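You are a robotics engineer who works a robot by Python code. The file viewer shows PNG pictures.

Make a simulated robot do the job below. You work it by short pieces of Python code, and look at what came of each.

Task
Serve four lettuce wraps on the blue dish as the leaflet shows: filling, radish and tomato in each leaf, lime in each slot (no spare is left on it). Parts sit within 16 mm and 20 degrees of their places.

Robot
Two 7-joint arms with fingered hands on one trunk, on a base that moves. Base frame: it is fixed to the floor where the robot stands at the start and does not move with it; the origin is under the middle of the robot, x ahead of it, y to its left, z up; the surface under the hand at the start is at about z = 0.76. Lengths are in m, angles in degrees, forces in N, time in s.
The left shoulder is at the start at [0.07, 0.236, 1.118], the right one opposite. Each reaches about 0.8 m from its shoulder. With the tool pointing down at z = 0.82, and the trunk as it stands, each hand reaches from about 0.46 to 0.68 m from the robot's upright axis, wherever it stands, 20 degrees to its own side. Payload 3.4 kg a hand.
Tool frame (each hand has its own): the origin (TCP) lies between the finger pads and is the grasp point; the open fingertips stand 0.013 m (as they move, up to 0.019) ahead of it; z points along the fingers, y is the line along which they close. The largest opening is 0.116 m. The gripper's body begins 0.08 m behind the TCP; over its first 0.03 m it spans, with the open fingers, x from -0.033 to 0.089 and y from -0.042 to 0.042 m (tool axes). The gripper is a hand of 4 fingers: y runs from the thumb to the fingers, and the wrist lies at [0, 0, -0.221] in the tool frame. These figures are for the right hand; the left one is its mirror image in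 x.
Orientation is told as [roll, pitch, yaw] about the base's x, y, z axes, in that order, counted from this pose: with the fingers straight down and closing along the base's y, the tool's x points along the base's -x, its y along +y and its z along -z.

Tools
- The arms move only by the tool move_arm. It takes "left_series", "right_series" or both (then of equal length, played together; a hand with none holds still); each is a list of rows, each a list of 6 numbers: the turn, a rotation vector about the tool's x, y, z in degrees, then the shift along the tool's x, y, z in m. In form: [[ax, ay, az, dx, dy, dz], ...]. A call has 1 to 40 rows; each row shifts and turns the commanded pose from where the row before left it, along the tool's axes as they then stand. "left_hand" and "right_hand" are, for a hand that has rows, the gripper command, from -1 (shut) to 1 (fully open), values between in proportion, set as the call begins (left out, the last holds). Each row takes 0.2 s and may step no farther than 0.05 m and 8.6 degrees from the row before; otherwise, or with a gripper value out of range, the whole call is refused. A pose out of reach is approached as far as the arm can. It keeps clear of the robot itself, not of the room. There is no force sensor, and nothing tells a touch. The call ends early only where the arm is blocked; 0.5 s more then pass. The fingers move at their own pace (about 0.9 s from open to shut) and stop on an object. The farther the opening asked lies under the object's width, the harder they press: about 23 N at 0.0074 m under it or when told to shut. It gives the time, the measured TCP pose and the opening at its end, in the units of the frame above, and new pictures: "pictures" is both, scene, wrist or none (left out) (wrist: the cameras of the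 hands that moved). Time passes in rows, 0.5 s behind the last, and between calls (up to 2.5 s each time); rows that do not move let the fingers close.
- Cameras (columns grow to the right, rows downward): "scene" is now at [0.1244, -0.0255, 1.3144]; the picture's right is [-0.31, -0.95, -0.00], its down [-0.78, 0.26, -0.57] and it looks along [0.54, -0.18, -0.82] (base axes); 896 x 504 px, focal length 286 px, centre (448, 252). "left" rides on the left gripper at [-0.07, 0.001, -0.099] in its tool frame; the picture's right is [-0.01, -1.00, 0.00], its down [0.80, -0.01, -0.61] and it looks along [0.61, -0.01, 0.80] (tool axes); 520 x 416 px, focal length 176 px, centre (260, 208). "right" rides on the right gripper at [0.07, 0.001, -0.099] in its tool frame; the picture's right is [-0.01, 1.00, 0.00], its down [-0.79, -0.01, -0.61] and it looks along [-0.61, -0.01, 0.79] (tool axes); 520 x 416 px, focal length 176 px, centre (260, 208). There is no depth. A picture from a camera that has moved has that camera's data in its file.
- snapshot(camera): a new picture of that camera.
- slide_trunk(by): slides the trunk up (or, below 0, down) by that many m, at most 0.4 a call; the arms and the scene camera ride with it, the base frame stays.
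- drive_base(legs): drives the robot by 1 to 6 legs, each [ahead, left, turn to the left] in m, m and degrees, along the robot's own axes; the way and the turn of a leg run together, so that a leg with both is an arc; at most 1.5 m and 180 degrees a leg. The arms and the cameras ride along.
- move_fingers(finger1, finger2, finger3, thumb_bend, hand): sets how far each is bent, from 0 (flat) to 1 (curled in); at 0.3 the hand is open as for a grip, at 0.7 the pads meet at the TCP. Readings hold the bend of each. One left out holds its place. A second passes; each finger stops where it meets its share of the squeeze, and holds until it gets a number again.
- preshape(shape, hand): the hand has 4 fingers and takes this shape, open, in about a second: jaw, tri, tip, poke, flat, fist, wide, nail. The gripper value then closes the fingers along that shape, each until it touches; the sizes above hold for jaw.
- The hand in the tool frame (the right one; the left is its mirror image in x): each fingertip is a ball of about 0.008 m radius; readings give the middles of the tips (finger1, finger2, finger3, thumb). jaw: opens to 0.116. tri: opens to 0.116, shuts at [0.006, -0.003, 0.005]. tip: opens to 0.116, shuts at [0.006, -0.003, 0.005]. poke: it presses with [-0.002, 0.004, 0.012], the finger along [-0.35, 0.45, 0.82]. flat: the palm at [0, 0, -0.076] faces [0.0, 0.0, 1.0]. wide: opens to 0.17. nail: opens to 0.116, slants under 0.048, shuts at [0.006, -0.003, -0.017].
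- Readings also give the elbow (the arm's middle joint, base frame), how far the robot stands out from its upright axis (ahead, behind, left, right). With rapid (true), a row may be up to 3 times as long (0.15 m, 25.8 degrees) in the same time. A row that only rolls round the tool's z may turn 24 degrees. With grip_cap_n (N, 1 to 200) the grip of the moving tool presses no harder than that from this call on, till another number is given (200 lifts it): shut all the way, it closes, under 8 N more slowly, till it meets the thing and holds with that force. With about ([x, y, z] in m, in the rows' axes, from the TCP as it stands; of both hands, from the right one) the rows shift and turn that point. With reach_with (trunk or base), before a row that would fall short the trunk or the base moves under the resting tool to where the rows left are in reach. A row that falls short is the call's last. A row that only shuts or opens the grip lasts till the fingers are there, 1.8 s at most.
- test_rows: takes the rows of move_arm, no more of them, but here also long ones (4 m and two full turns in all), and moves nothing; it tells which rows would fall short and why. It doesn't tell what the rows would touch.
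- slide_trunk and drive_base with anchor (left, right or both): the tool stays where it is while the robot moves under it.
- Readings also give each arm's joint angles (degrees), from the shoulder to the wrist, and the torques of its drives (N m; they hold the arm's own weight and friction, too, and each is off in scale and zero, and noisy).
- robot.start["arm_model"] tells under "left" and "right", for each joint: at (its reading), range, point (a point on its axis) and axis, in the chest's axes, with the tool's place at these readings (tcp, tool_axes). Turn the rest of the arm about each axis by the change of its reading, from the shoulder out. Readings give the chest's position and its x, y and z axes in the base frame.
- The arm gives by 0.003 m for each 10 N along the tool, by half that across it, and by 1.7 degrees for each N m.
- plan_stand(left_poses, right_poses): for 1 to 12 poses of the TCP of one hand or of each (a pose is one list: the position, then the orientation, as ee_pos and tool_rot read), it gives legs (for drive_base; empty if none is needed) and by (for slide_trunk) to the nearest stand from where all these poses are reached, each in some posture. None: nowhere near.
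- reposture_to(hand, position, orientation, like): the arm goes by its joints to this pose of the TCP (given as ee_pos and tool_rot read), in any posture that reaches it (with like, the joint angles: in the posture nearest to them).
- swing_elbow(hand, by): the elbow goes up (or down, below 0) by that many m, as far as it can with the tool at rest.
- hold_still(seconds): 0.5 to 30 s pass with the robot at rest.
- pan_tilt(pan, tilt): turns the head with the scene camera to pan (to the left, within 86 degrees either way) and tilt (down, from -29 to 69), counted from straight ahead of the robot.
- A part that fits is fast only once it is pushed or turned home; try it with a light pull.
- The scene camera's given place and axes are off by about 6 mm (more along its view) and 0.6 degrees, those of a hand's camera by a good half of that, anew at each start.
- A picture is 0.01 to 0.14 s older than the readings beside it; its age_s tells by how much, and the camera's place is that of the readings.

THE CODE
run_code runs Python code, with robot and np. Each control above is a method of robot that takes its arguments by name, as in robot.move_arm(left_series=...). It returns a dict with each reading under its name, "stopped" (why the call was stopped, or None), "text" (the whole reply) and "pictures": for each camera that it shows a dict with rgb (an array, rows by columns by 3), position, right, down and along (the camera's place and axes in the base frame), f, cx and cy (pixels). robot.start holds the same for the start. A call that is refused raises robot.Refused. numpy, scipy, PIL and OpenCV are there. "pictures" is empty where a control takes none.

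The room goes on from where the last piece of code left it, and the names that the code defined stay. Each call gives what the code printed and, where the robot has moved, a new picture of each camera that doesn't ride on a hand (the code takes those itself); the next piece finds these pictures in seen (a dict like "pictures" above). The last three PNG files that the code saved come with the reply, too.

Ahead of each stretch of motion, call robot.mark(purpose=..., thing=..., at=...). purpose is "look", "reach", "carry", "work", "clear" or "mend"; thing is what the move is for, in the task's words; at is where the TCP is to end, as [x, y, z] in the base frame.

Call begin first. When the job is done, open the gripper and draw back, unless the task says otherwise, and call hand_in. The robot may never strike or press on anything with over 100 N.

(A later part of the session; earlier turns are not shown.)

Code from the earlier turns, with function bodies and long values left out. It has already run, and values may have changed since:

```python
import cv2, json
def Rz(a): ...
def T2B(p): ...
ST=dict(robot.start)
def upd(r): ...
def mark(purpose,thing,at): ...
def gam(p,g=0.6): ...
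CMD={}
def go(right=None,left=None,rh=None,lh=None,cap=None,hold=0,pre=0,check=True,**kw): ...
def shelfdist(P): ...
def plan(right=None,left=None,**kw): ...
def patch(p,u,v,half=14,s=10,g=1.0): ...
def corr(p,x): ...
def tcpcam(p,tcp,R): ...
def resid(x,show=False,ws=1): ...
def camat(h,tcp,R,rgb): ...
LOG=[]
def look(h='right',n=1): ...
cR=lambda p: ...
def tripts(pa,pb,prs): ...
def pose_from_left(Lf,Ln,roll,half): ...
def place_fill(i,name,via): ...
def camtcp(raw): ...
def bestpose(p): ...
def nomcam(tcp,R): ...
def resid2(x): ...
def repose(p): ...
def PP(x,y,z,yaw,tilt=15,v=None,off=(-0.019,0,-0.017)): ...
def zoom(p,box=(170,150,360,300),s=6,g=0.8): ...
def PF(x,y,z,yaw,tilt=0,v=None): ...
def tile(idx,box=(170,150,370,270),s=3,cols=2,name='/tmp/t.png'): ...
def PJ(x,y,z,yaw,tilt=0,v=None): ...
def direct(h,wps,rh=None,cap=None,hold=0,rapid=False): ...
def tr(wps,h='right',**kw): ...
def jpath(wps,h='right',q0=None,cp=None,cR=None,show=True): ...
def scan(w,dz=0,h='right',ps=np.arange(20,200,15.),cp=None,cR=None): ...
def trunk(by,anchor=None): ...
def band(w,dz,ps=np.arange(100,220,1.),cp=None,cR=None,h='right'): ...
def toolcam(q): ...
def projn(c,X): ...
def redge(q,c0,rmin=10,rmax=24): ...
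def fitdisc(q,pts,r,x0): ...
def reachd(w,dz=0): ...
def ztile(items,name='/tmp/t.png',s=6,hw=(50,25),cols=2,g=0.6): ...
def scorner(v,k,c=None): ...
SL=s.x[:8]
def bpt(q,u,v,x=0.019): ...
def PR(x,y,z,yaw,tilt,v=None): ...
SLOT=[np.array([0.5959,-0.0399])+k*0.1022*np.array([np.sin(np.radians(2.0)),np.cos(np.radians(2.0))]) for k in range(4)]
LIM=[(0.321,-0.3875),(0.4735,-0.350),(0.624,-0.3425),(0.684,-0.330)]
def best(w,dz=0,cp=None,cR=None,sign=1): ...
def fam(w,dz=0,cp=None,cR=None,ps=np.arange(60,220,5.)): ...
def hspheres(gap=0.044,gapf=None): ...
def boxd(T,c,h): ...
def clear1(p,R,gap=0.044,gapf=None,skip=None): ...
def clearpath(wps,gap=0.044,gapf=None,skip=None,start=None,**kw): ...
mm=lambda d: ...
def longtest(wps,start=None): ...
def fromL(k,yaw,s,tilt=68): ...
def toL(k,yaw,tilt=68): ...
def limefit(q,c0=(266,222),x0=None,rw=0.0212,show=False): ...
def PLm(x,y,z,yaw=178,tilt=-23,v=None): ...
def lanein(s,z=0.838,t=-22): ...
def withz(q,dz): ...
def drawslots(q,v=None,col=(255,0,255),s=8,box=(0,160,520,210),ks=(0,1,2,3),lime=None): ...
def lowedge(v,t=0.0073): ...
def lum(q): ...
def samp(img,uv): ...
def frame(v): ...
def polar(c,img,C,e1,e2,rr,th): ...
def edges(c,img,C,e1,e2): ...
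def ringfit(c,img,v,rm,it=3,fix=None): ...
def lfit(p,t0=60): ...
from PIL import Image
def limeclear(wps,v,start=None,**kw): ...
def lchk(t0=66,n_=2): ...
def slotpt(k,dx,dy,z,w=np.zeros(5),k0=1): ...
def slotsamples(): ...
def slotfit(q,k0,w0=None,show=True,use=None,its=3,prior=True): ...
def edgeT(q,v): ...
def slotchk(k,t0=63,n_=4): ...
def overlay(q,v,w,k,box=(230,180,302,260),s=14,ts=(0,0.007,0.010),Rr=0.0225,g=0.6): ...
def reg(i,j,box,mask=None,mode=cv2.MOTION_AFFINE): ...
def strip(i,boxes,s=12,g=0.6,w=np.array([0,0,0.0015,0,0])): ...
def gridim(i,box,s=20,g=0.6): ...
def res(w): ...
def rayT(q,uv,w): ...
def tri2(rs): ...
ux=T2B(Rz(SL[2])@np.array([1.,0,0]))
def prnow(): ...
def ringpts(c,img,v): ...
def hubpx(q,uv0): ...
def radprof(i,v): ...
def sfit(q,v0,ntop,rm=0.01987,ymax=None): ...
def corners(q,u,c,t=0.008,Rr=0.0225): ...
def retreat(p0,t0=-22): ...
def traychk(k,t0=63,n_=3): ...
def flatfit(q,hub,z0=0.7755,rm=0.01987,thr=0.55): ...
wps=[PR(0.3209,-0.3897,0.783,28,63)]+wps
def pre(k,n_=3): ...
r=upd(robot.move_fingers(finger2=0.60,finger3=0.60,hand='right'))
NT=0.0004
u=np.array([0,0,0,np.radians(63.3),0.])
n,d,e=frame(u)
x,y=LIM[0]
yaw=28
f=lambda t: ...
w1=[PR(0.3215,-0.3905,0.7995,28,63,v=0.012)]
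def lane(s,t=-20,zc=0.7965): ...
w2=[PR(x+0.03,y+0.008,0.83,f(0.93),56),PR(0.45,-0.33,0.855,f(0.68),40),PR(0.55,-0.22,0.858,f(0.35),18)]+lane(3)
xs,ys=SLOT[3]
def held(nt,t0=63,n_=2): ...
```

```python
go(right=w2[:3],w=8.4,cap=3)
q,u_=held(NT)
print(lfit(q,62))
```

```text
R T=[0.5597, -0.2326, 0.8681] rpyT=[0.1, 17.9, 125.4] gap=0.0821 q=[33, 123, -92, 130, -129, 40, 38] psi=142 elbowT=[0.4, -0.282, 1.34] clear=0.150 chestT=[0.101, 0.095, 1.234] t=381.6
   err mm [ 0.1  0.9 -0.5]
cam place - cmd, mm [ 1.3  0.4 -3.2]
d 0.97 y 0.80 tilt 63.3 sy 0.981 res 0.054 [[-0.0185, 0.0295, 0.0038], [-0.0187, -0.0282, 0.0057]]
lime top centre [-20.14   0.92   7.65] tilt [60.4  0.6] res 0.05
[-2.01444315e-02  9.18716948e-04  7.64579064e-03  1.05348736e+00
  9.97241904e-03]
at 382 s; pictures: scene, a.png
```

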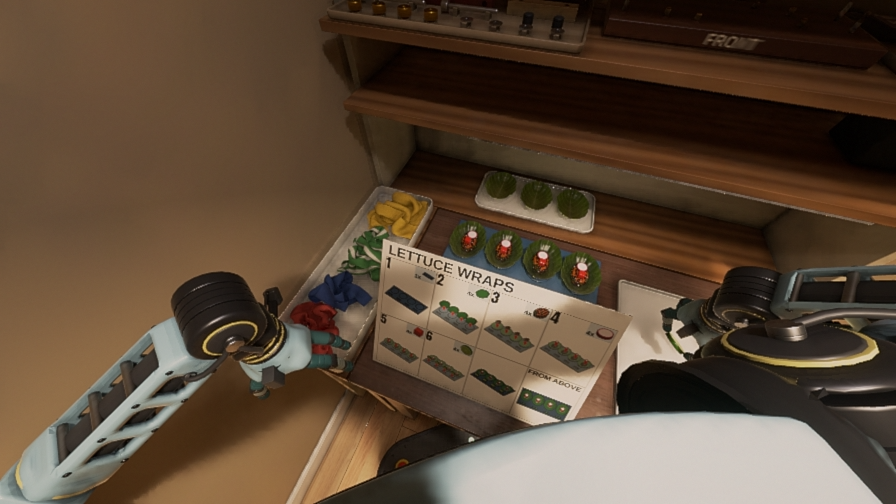

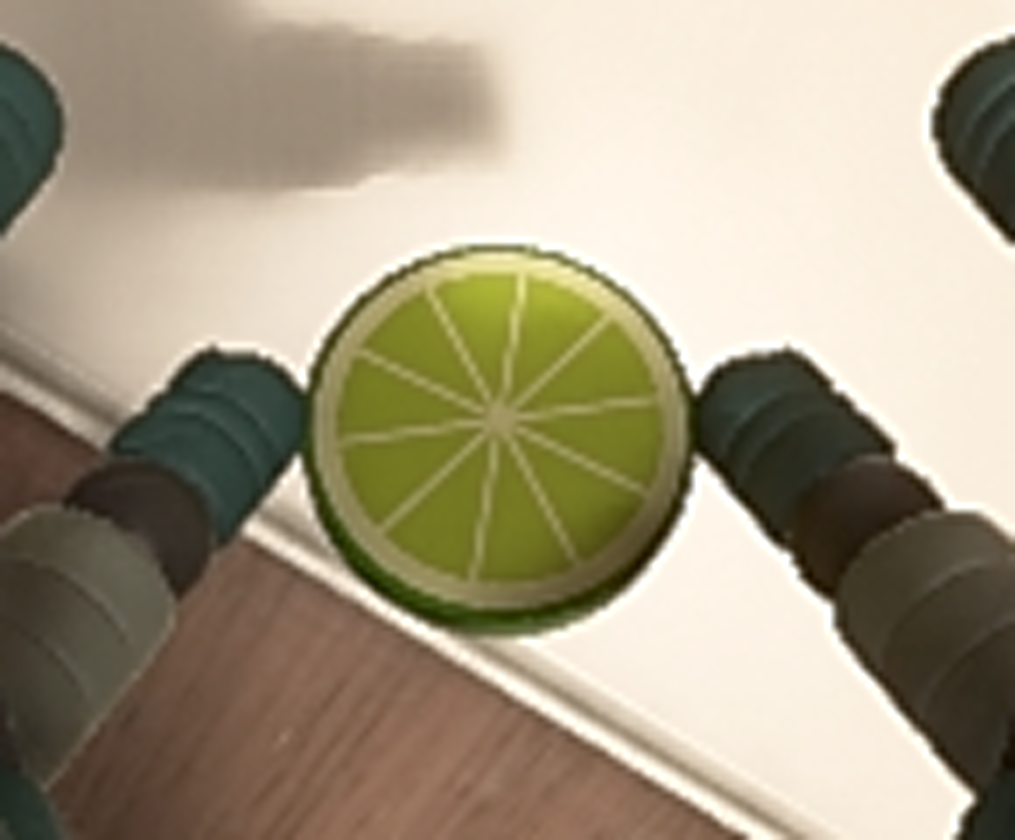

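```python
n,d,e=frame(u_);LOFF=u_[:3]+0.0225*d
w3=lane(3)
print(clearpath(w3,0.043,0.08,skip=0,w=8.4));print(limeclear(w3,u_,w=8.4))
go(right=w3,w=8.4)
def atslot(k,nt,ymax=None,n_=4,t0=63):
    q=look('right',n_);u,x_,e=sfit(q,np.array([-0.0195,0.0008,0.0068,np.radians(t0-3),0]),nt,ymax=ymax)
    print('d %.2f y %.2f tilt %.1f sy %.3f res %.3f'%(1000*x_[0],1000*x_[1],np.degrees(x_[2]),x_[3],e),ST['right_fingertips'][1:3])
    w_,c=slotfit(q,k,show=True);F,N,lean=corners(q,u,c);print('far corner',F.round(2),'near',N.round(2),'lean %.1f'%lean)
    a=gam(q,0.6)['rgb'][155:260,205:330].astype(np.uint8);Image.fromarray(cv2.resize(a,None,fx=9,fy=9,interpolation=cv2.INTER_CUBIC)).save('a.png');return q,u,c,F
q,u_,c,F=atslot(3,NT)
```

```text
({'floor': (27, 17), 'rim': (71, 6), 'lime': (124, 0), 'leaf': (15, 17), 'slot': (28, 17), 'stand': (26, 11), 'leaflet': (74, 7), 'shelf': (15, 16)}, 18)
{'slot': (11, 17), 'leaf': (35, 17), 'leaflet': (73, 7), 'zmin': (36, 17), 'stand': (18, 10)}
R T=[0.6244, 0.2691, 0.816] rpyT=[-0.3, -20.0, 178.3] gap=0.0821 q=[56, 26, -65, 52, -102, 87, -29] psi=68 elbowT=[0.534, 0.017, 1.102] clear=0.101 chestT=[0.103, 0.098, 1.236] t=386.1
   err mm [-1.2  2.4 -2. ]
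cam place - cmd, mm [-0.8  1.5 -2.1]
d 1.39 y 0.78 tilt 59.4 sy 0.975 res 0.041 [[-0.0185, 0.0295, 0.0038], [-0.0187, -0.0282, 0.0057]]
{'1fo': (7, -0.19), '2fo': (17, 0.12), '2fi': (11, -0.16), '2ni': (5, 0.17), '2R': (9, -0.03), '3fo': (15, -0.04), '3fi': (17, -0.27), '3ni': (17, 0.41), '3L': (9, -0.06), '3R': (9, 0.1)}
mouth in cmd frame [0.6059 0.2672 0.7872] w [-0.69  0.73  2.55] [-0.5   0.27]
far corner [ 4.88 -0.58  9.19] near [-2.99 -0.61  7.72] lean 10.6
at 386 s; pictures: scene, b.png, a.png
```

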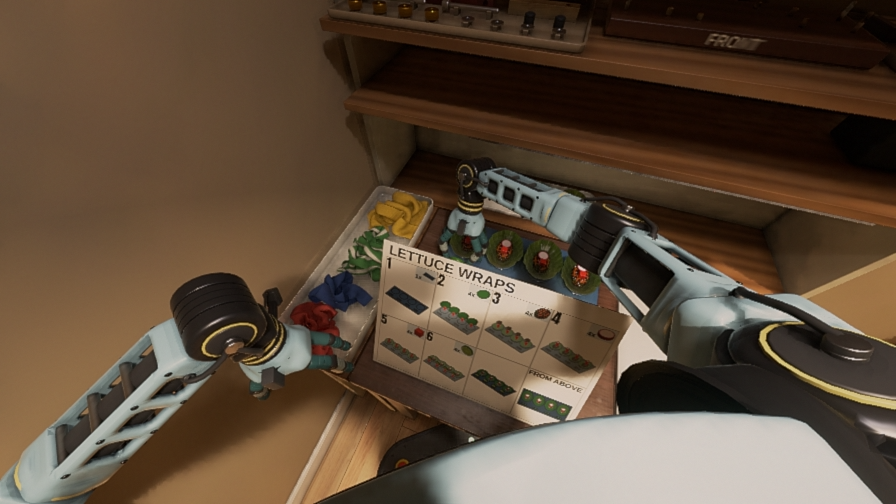

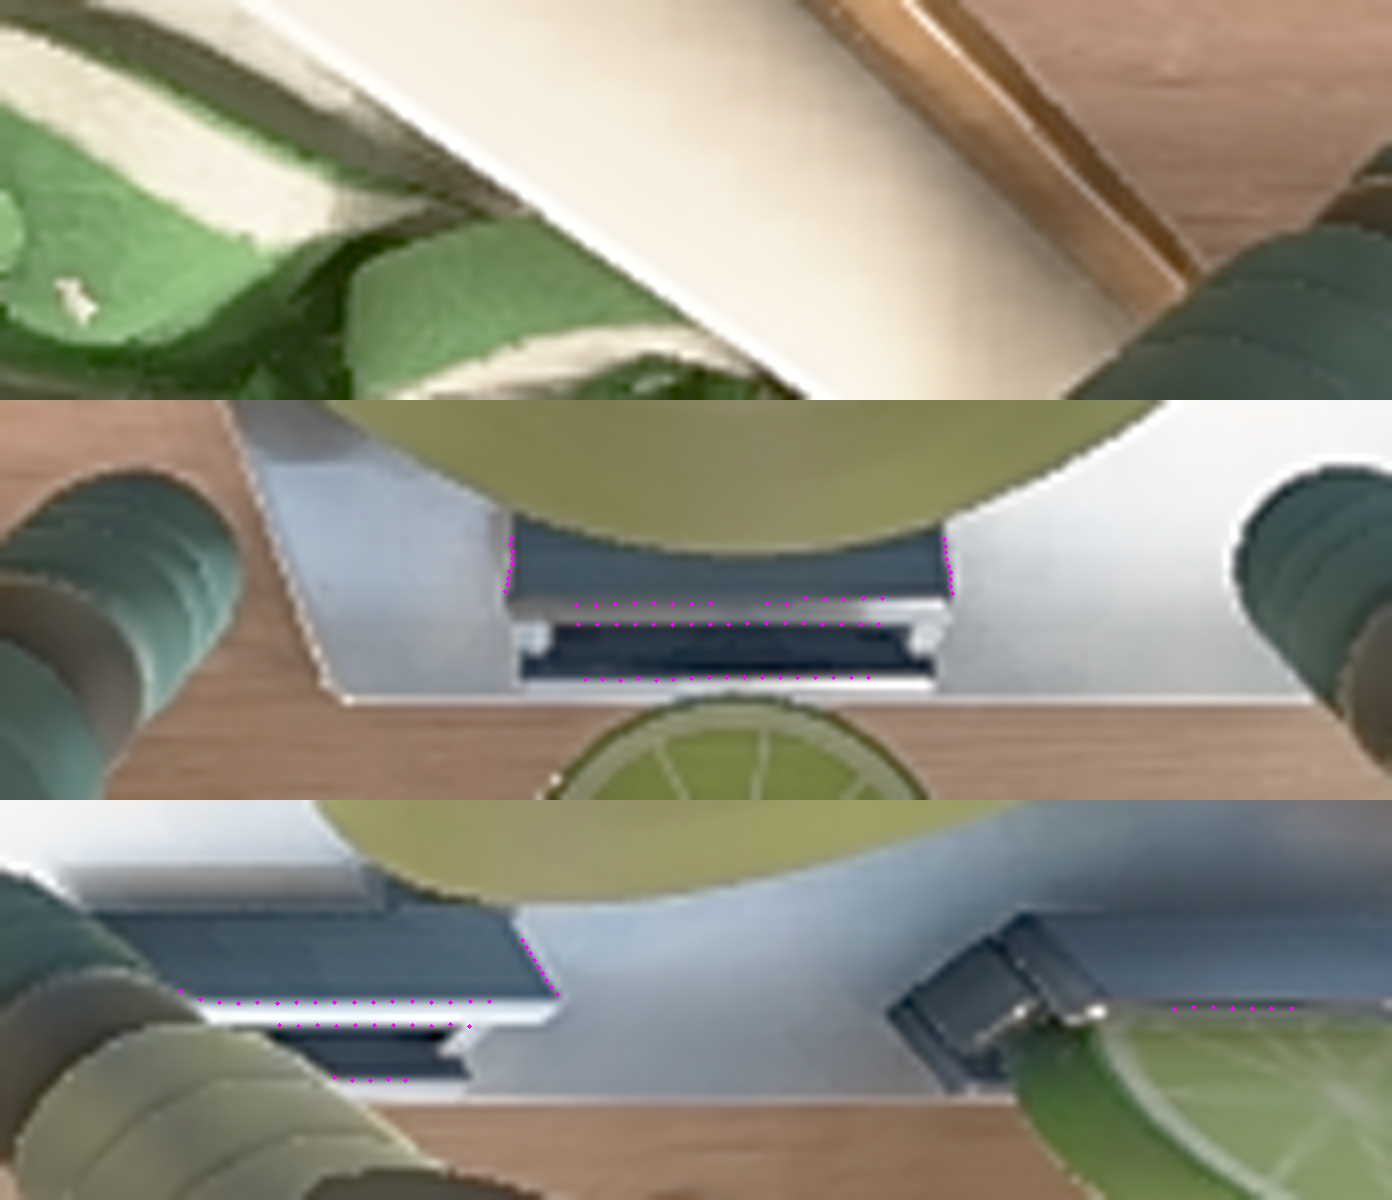

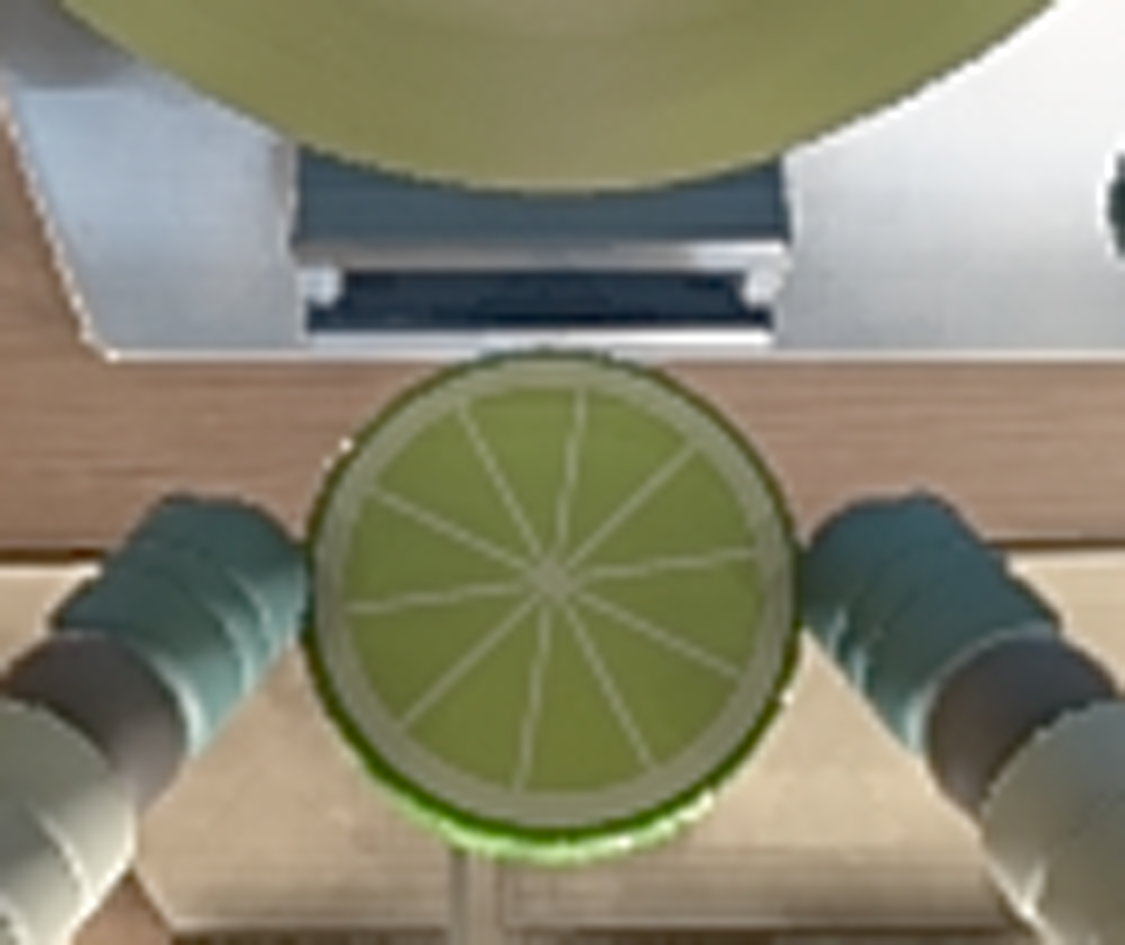

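```python
def aim(u,c,x,z,t,y=0.0):
    """pose that puts the far bottom corner at (x,y,z) mm from the mouth's centre"""
    n,d,e=frame(u);X=c+Rz(SL[2])@np.array([x,y,z])/1000
    return PP(*X,177.8,t,None,tuple(u[:3]+0.0225*d))
wps=[aim(u_,c,3.9,5.3,-21.8,-0.3),aim(u_,c,3.1,2.2,-23.5)]
print(clearpath(wps,0.043,0.08))
mark('carry','lime slice into slot 4',wps[-1][0])
direct('right',wps)
q,u_,c,F=atslot(3,NT,t0=60)
```

```text
({'floor': (18, 2), 'rim': (345, 2), 'lime': (507, 2), 'leaf': (15, 2), 'slot': (21, 2), 'stand': (125, 2), 'leaflet': (91, 2), 'shelf': (17, 0)}, 3)
R T=[0.6254, 0.2671, 0.8088] rpyT=[0.0, -23.5, 177.7] gap=0.0821 q=[57, 22, -64, 43, -100, 88, -34] psi=66 elbowT=[0.527, 0.034, 1.102] clear=0.097 chestT=[0.103, 0.097, 1.236] t=387.1
   err mm [ 0.3 -0.1 -1.2] tips [[0.0192, 0.0492, 0.0046], [-0.0185, 0.0295, 0.0038], [-0.0187, -0.0282, 0.0057], [0.0179, -0.0472, 0.0048]]
cam place - cmd, mm [-0.6 -0.1 -1.3]
d 1.41 y 0.77 tilt 59.0 sy 0.976 res 0.049 [[-0.0185, 0.0295, 0.0038], [-0.0187, -0.0282, 0.0057]]
{'2fo': (15, -0.06), '2fi': (9, -0.22), '2ni': (5, 0.01), '2R': (8, -0.02), '3fo': (14, 0.12), '3fi': (17, -0.5), '3ni': (14, 0.24), '3L': (5, -0.03), '3R': (4, 0.17)}
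mouth in cmd frame [0.6058 0.269  0.7862] w [-0.8   2.5   1.61] [-0.23  0.09]
far corner [ 3.45 -1.77  3.15] near [-4.48 -1.77  2.11] lean 7.5
at 387 s; pictures: scene, b.png, a.png
```

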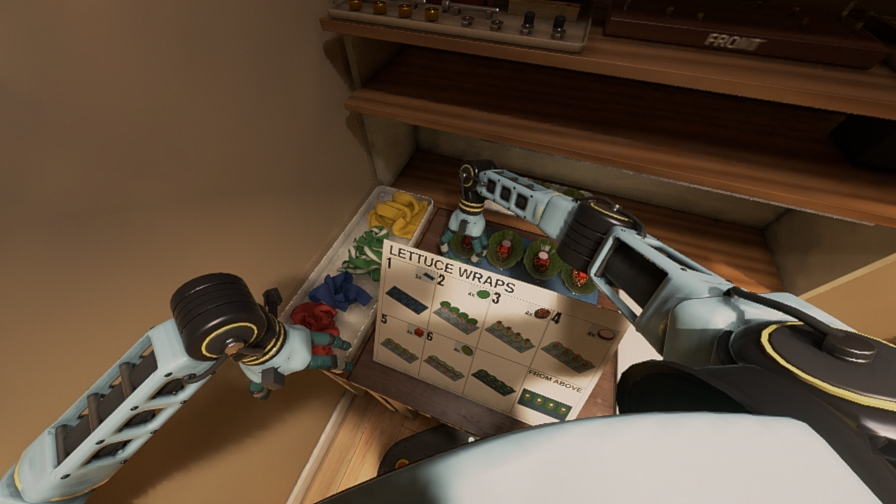

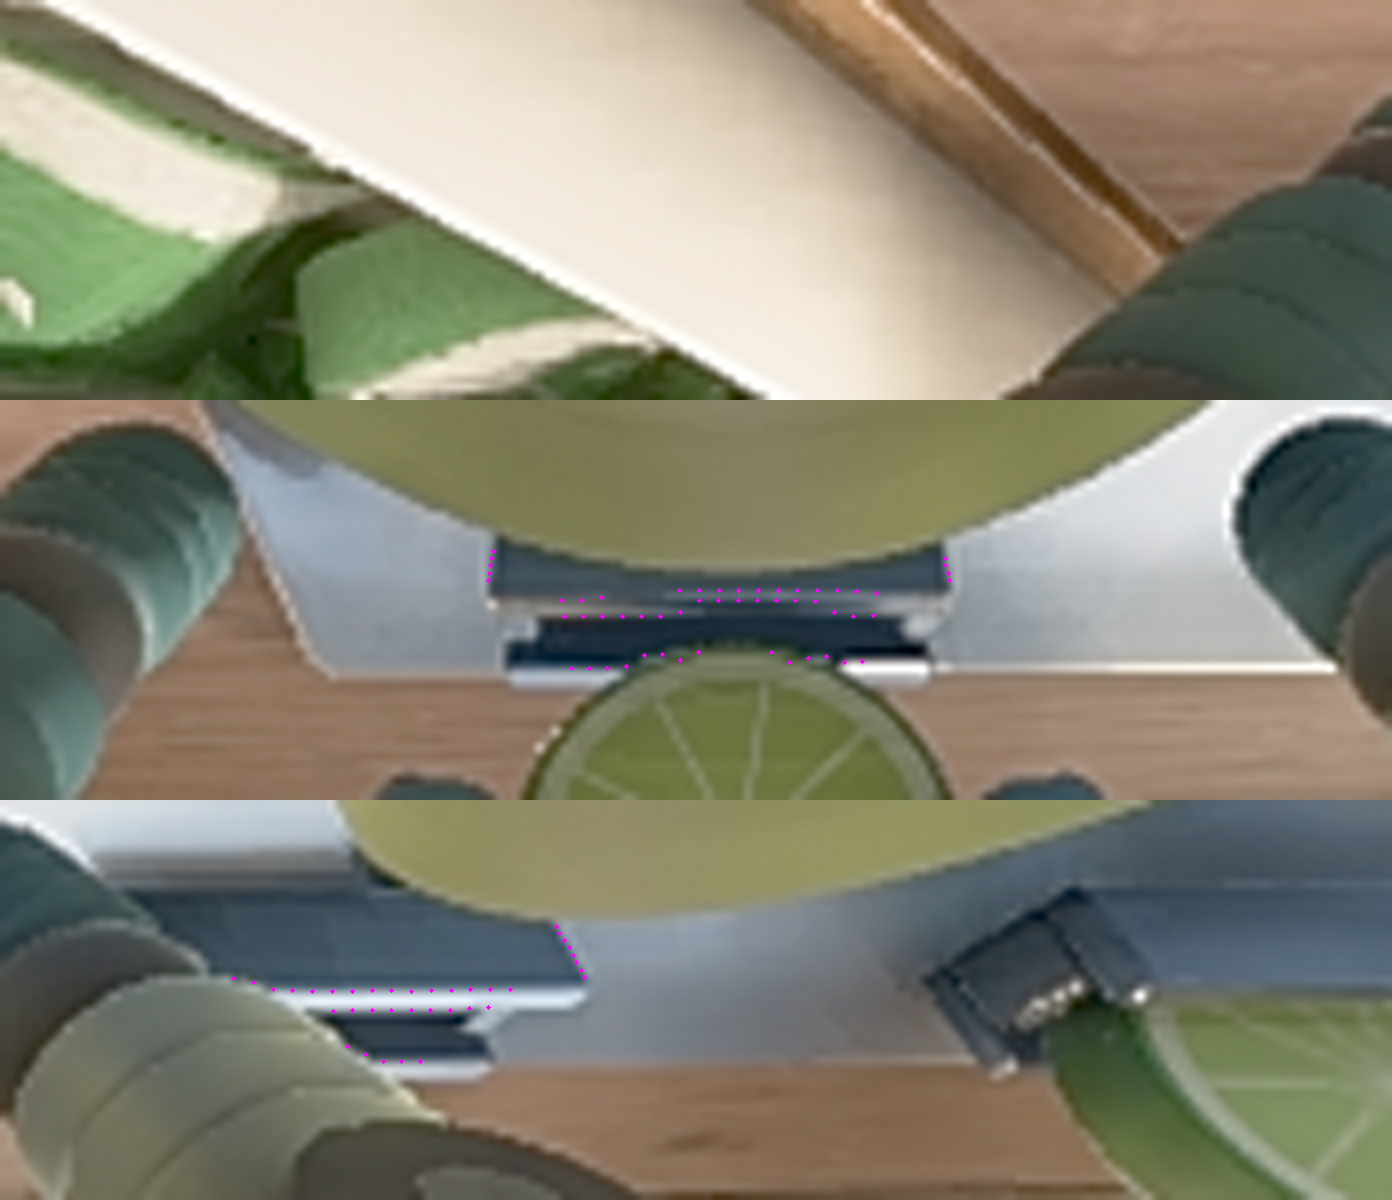

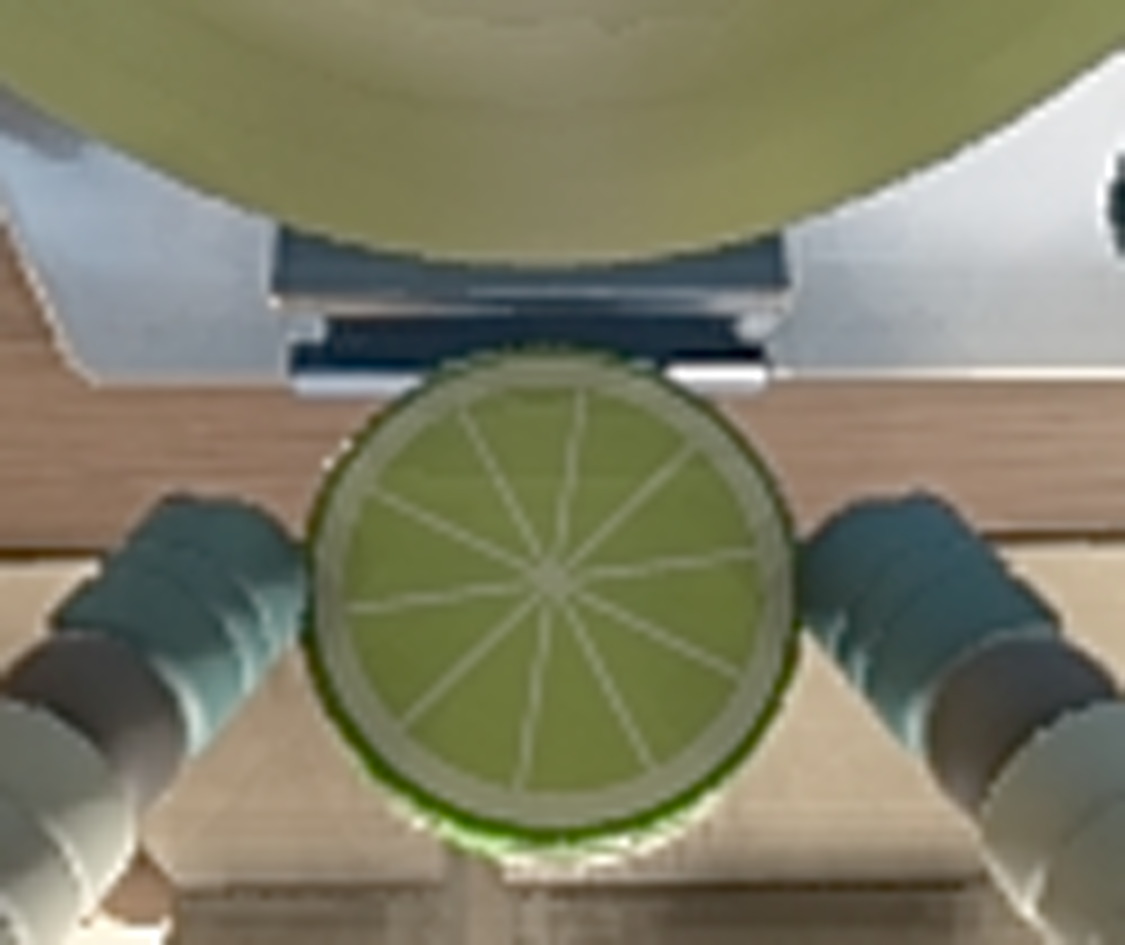

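```python
wps=[aim(u_,c,3.7,1.2,-23.5,-0.8),aim(u_,c,3.7,-0.6,-23.5,-0.3)]
direct('right',wps)
q,u_,c,F=atslot(3,NT,t0=59,ymax=197)
print(hubpx(LOG[-2],(266,219))[0],hubpx(LOG[-1],(266,219))[0])
```

```text
R T=[0.6274, 0.2705, 0.8053] rpyT=[0.0, -23.5, 177.6] gap=0.0821 q=[57, 21, -64, 40, -100, 88, -36] psi=68 elbowT=[0.526, 0.043, 1.105] clear=0.100 chestT=[0.103, 0.097, 1.236] t=388.0
   err mm [ 2.   1.8 -1. ] tips [[0.0192, 0.0492, 0.0046], [-0.0185, 0.0295, 0.0038], [-0.0187, -0.0282, 0.0057], [0.0179, -0.0472, 0.0048]]
cam place - cmd, mm [0.7 1.6 0.2]
d 0.52 y 0.86 tilt 58.6 sy 0.975 res 0.050 [[-0.0185, 0.0295, 0.0038], [-0.0187, -0.0282, 0.0057]]
{'1fo': (7, 0.25), '2fo': (13, -0.08), '2fi': (8, -0.37), '2ni': (3, -0.0), '2R': (7, -0.01), '3fo': (5, 0.21), '3fi': (9, -0.36), '3ni': (6, 0.01), '3L': (4, -0.15), '3R': (3, 0.37)}
mouth in cmd frame [0.6049 0.2682 0.7858] w [-1.68  1.69  1.13] [-0.06  0.3 ]
far corner [4.59 0.46 0.77] near [-3.34  0.46 -0.32] lean 7.9
[266.41498593 219.53844864] [266.55642705 220.63440016]
at 388 s; pictures: scene, b.png, a.png
```

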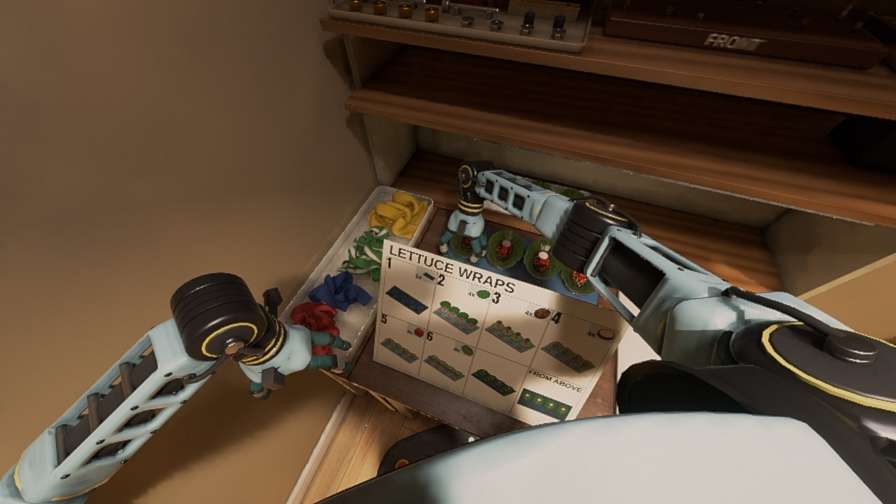

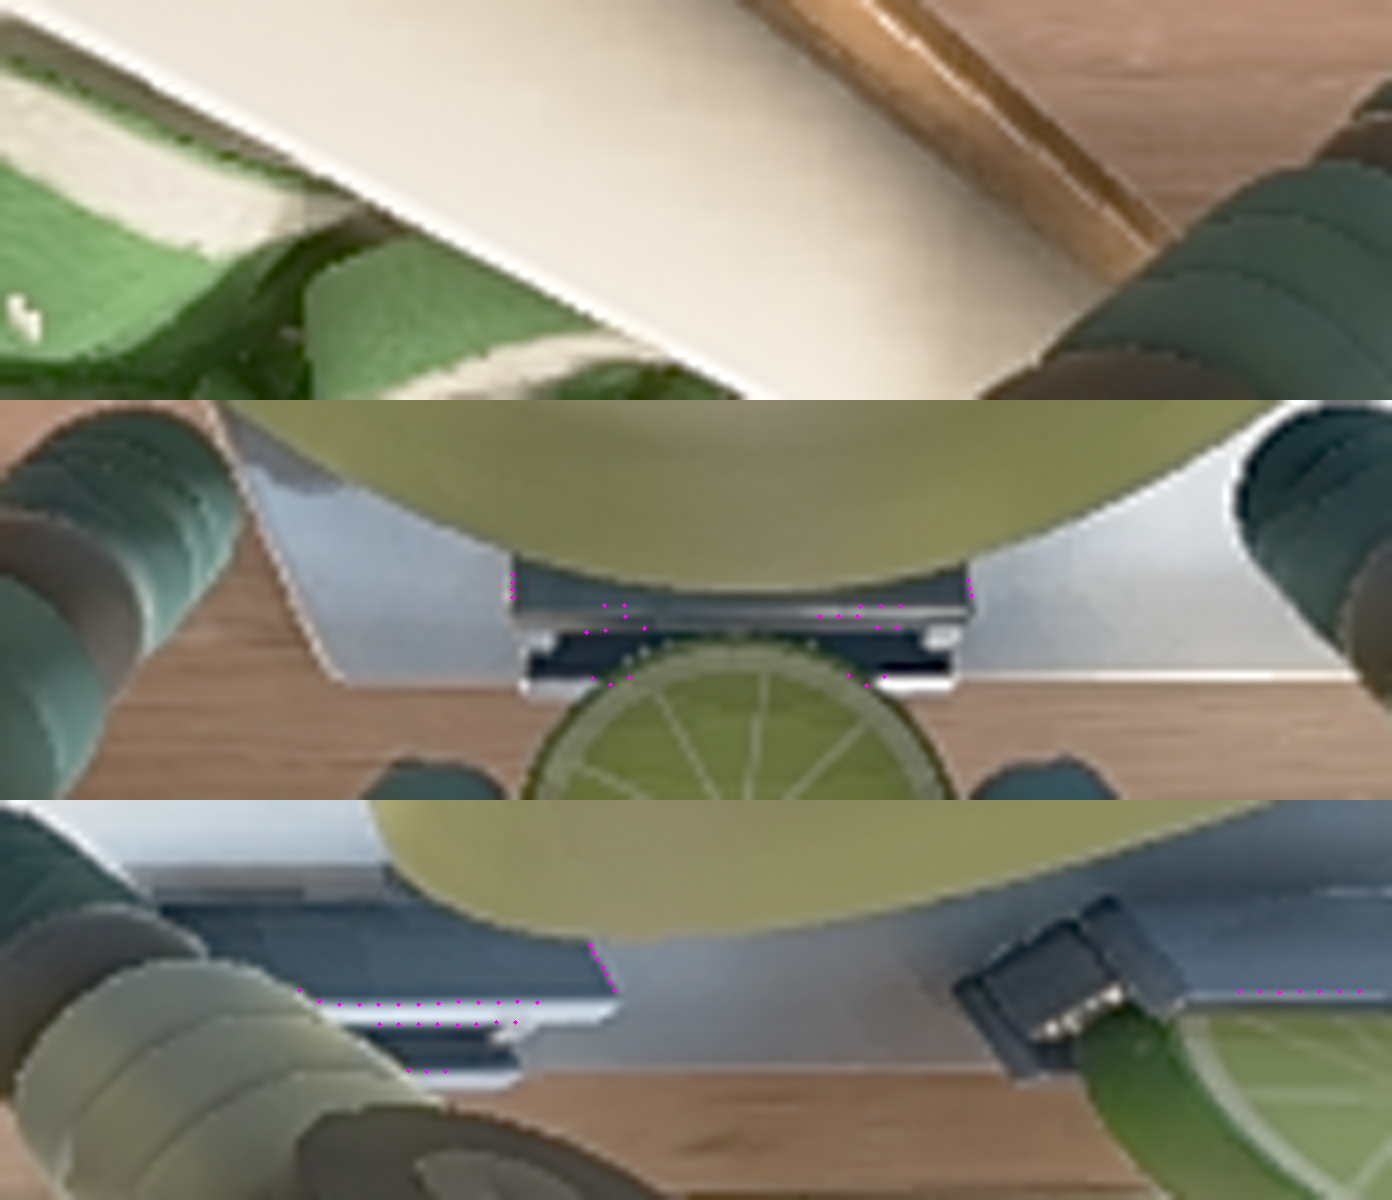

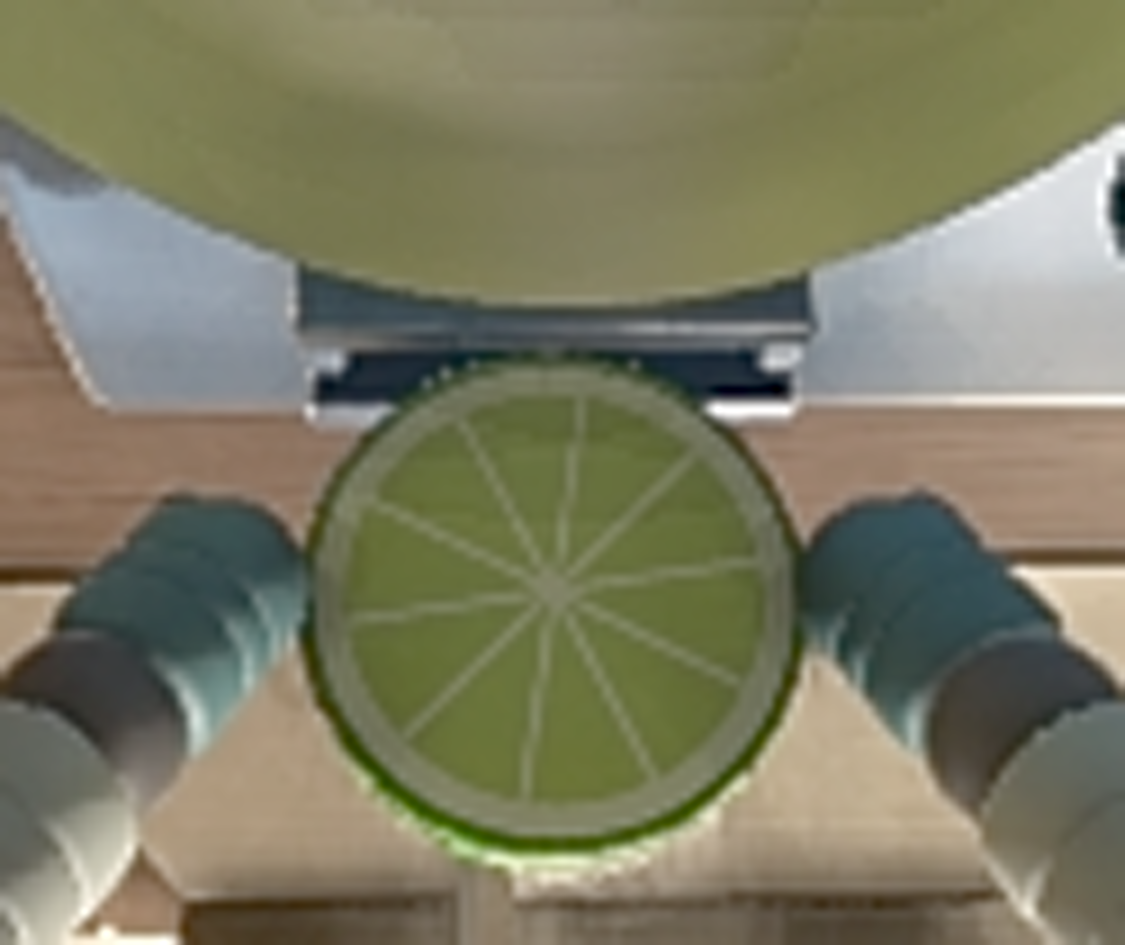

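```python
P,R=CMD['right'];ez=np.array([0,0,1.])
wps=[(P-0.0014*ux+0.0003*ez,R),(P-0.0024*ux+0.0003*ez,R),(P-0.0024*ux+0.0003*ez,R),(P-0.0021*ux-0.0013*ez,R)]
mark('carry','lime slice into slot 4',wps[-1][0])
direct('right',wps)
q,u_,c,F=atslot(3,NT,t0=57,ymax=198)
print(hubpx(LOG[-2],(266,220))[0],hubpx(LOG[-1],(266,220))[0])
```

```text
R T=[0.6234, 0.2704, 0.8036] rpyT=[0.0, -23.5, 177.7] gap=0.0821 q=[57, 21, -64, 41, -100, 88, -35] psi=65 elbowT=[0.525, 0.039, 1.099] clear=0.094 chestT=[0.103, 0.098, 1.236] t=389.2
   err mm [ 0.1  1.6 -1.4] tips [[0.0192, 0.0492, 0.0046], [-0.0185, 0.0295, 0.0038], [-0.0187, -0.0282, 0.0057], [0.0179, -0.0472, 0.0048]]
cam place - cmd, mm [-0.2  1.2 -2.4]
d 0.87 y 0.82 tilt 54.5 sy 0.974 res 0.035 [[-0.0185, 0.0295, 0.0038], [-0.0187, -0.0282, 0.0057]]
{'2fo': (15, 0.03), '2fi': (10, -0.14), '2ni': (5, 0.08), '2R': (7, -0.02), '3fo': (8, 0.39), '3fi': (7, -0.2), '3ni': (3, 0.66), '3L': (5, -0.11), '3R': (3, 0.21)}
mouth in cmd frame [0.6055 0.2677 0.7868] w [-1.09  1.24  2.15] [-0.04  0.18]
far corner [ 3.6   0.93 -1.57] near [-4.23  0.93 -3.23] lean 12.0
[266.55642649 220.63439916] [266.50077233 220.2937389 ]
at 389 s; pictures: scene, b.png, a.png
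```

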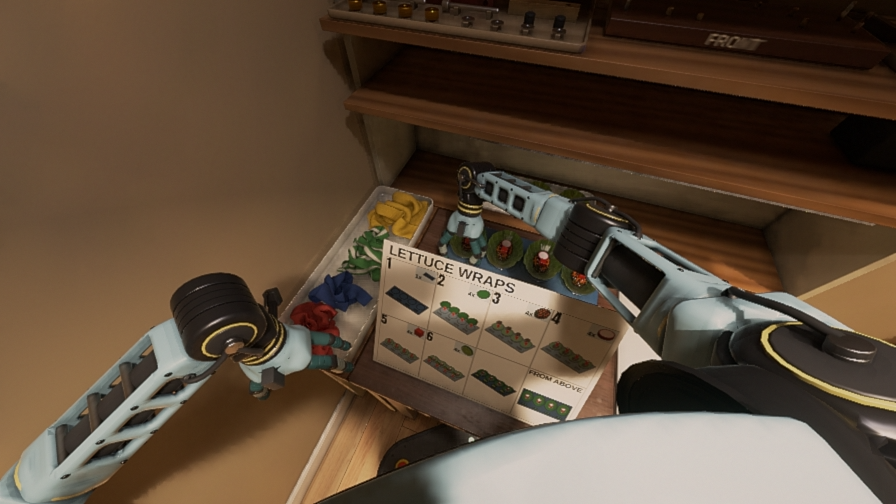

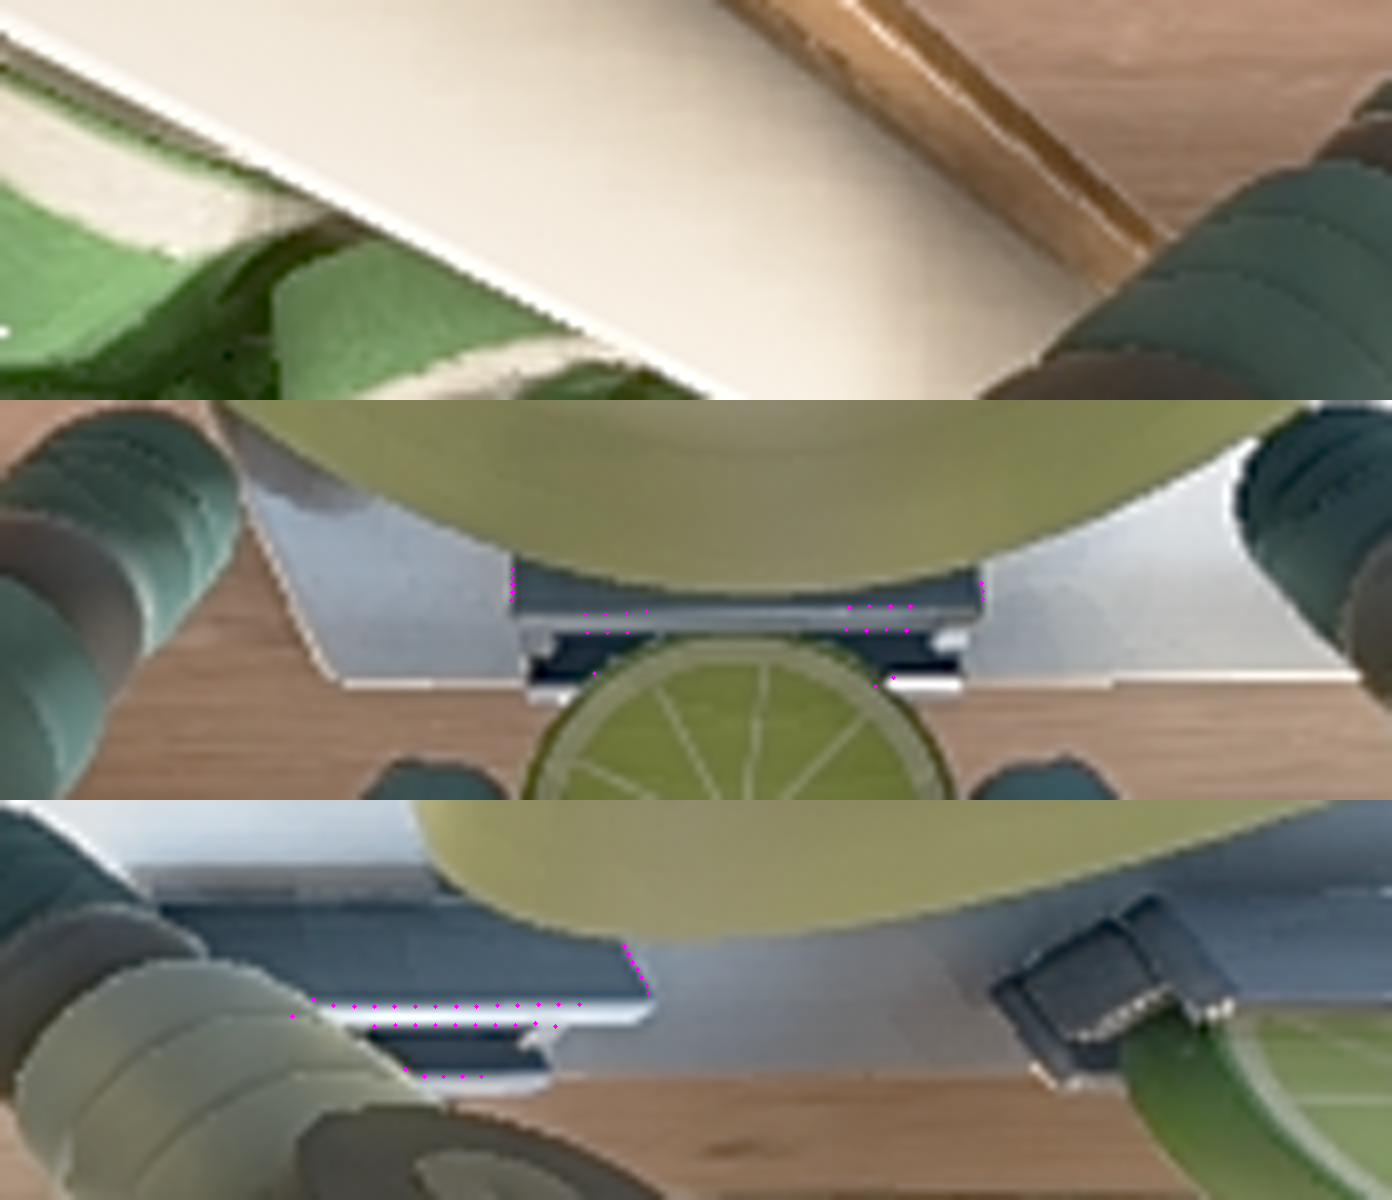

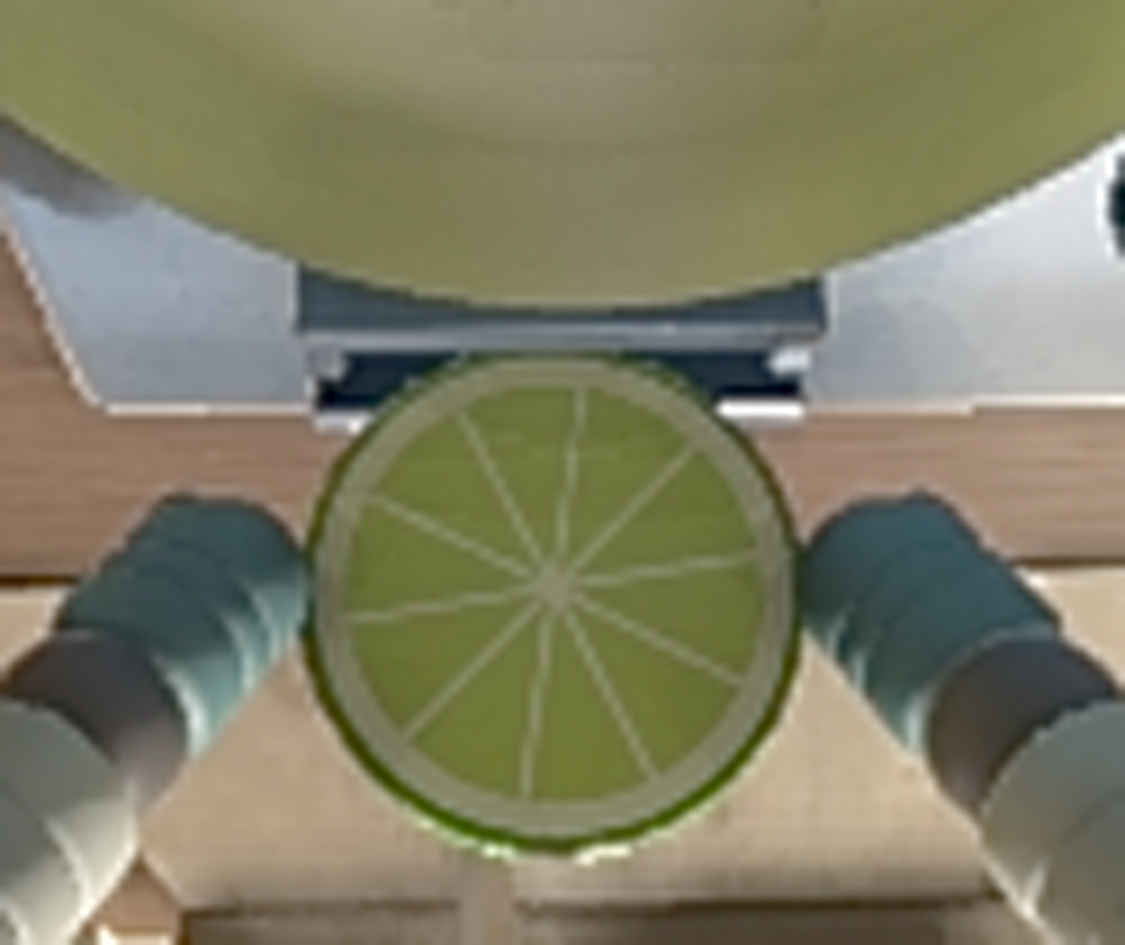

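```python
p0=prnow();print(p0.round(4))
wps=[PR(*(p0+np.array([0.0028*a,-0.0008*f_,-0.008*f_])),177.8,-23.5+0.5*f_) for a,f_ in ((0.27,0.33),(0.62,0.67),(1,1))]
print(clearpath(wps,0.042,0.08))
mark('carry','lime slice into slot 4',wps[-1][0])
direct('right',wps)
q,u_,c,F=atslot(3,NT,t0=60,ymax=208)
Image.fromarray(cv2.resize(gam(q,0.7)['rgb'][90:300,100:430],None,fx=3.5,fy=3.5,interpolation=cv2.INTER_CUBIC)).save('b.png')
```

```text
[0.6039 0.2696 0.808 ]
({'floor': (6, 1), 'rim': (344, 1), 'lime': (506, 1), 'leaf': (8, 1), 'slot': (8, 1), 'stand': (122, 1), 'leaflet': (89, 0), 'shelf': (30, 0)}, 2)
R T=[0.6271, 0.2703, 0.7953] rpyT=[-0.2, -23.1, 177.8] gap=0.0821 q=[57, 20, -65, 38, -100, 87, -37] psi=67 elbowT=[0.527, 0.045, 1.099] clear=0.095 chestT=[0.103, 0.098, 1.236] t=390.2
   err mm [ 1.   2.3 -1.9] tips [[0.0192, 0.0492, 0.0046], [-0.0185, 0.0295, 0.0038], [-0.0187, -0.0282, 0.0057], [0.0179, -0.0472, 0.0048]]
cam place - cmd, mm [ 0.9  1.7 -1.7]
d 0.69 y 0.77 tilt 61.6 sy 0.974 res 0.041 [[-0.0185, 0.0295, 0.0038], [-0.0187, -0.0282, 0.0057]]
{'2fi': (10, -0.1), '2fo': (11, -0.01), '3fi': (1, 0.58), '3L': (1, -0.0)}
mouth in cmd frame [0.6202 0.2649 0.7952] w [13.55 -1.65 10.55] [-0.27 -0.1 ]
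far corner [-11.01   2.6  -18.25] near [-18.97   2.6  -18.99] lean 5.4
at 390 s; pictures: scene, a.png, b.png
```

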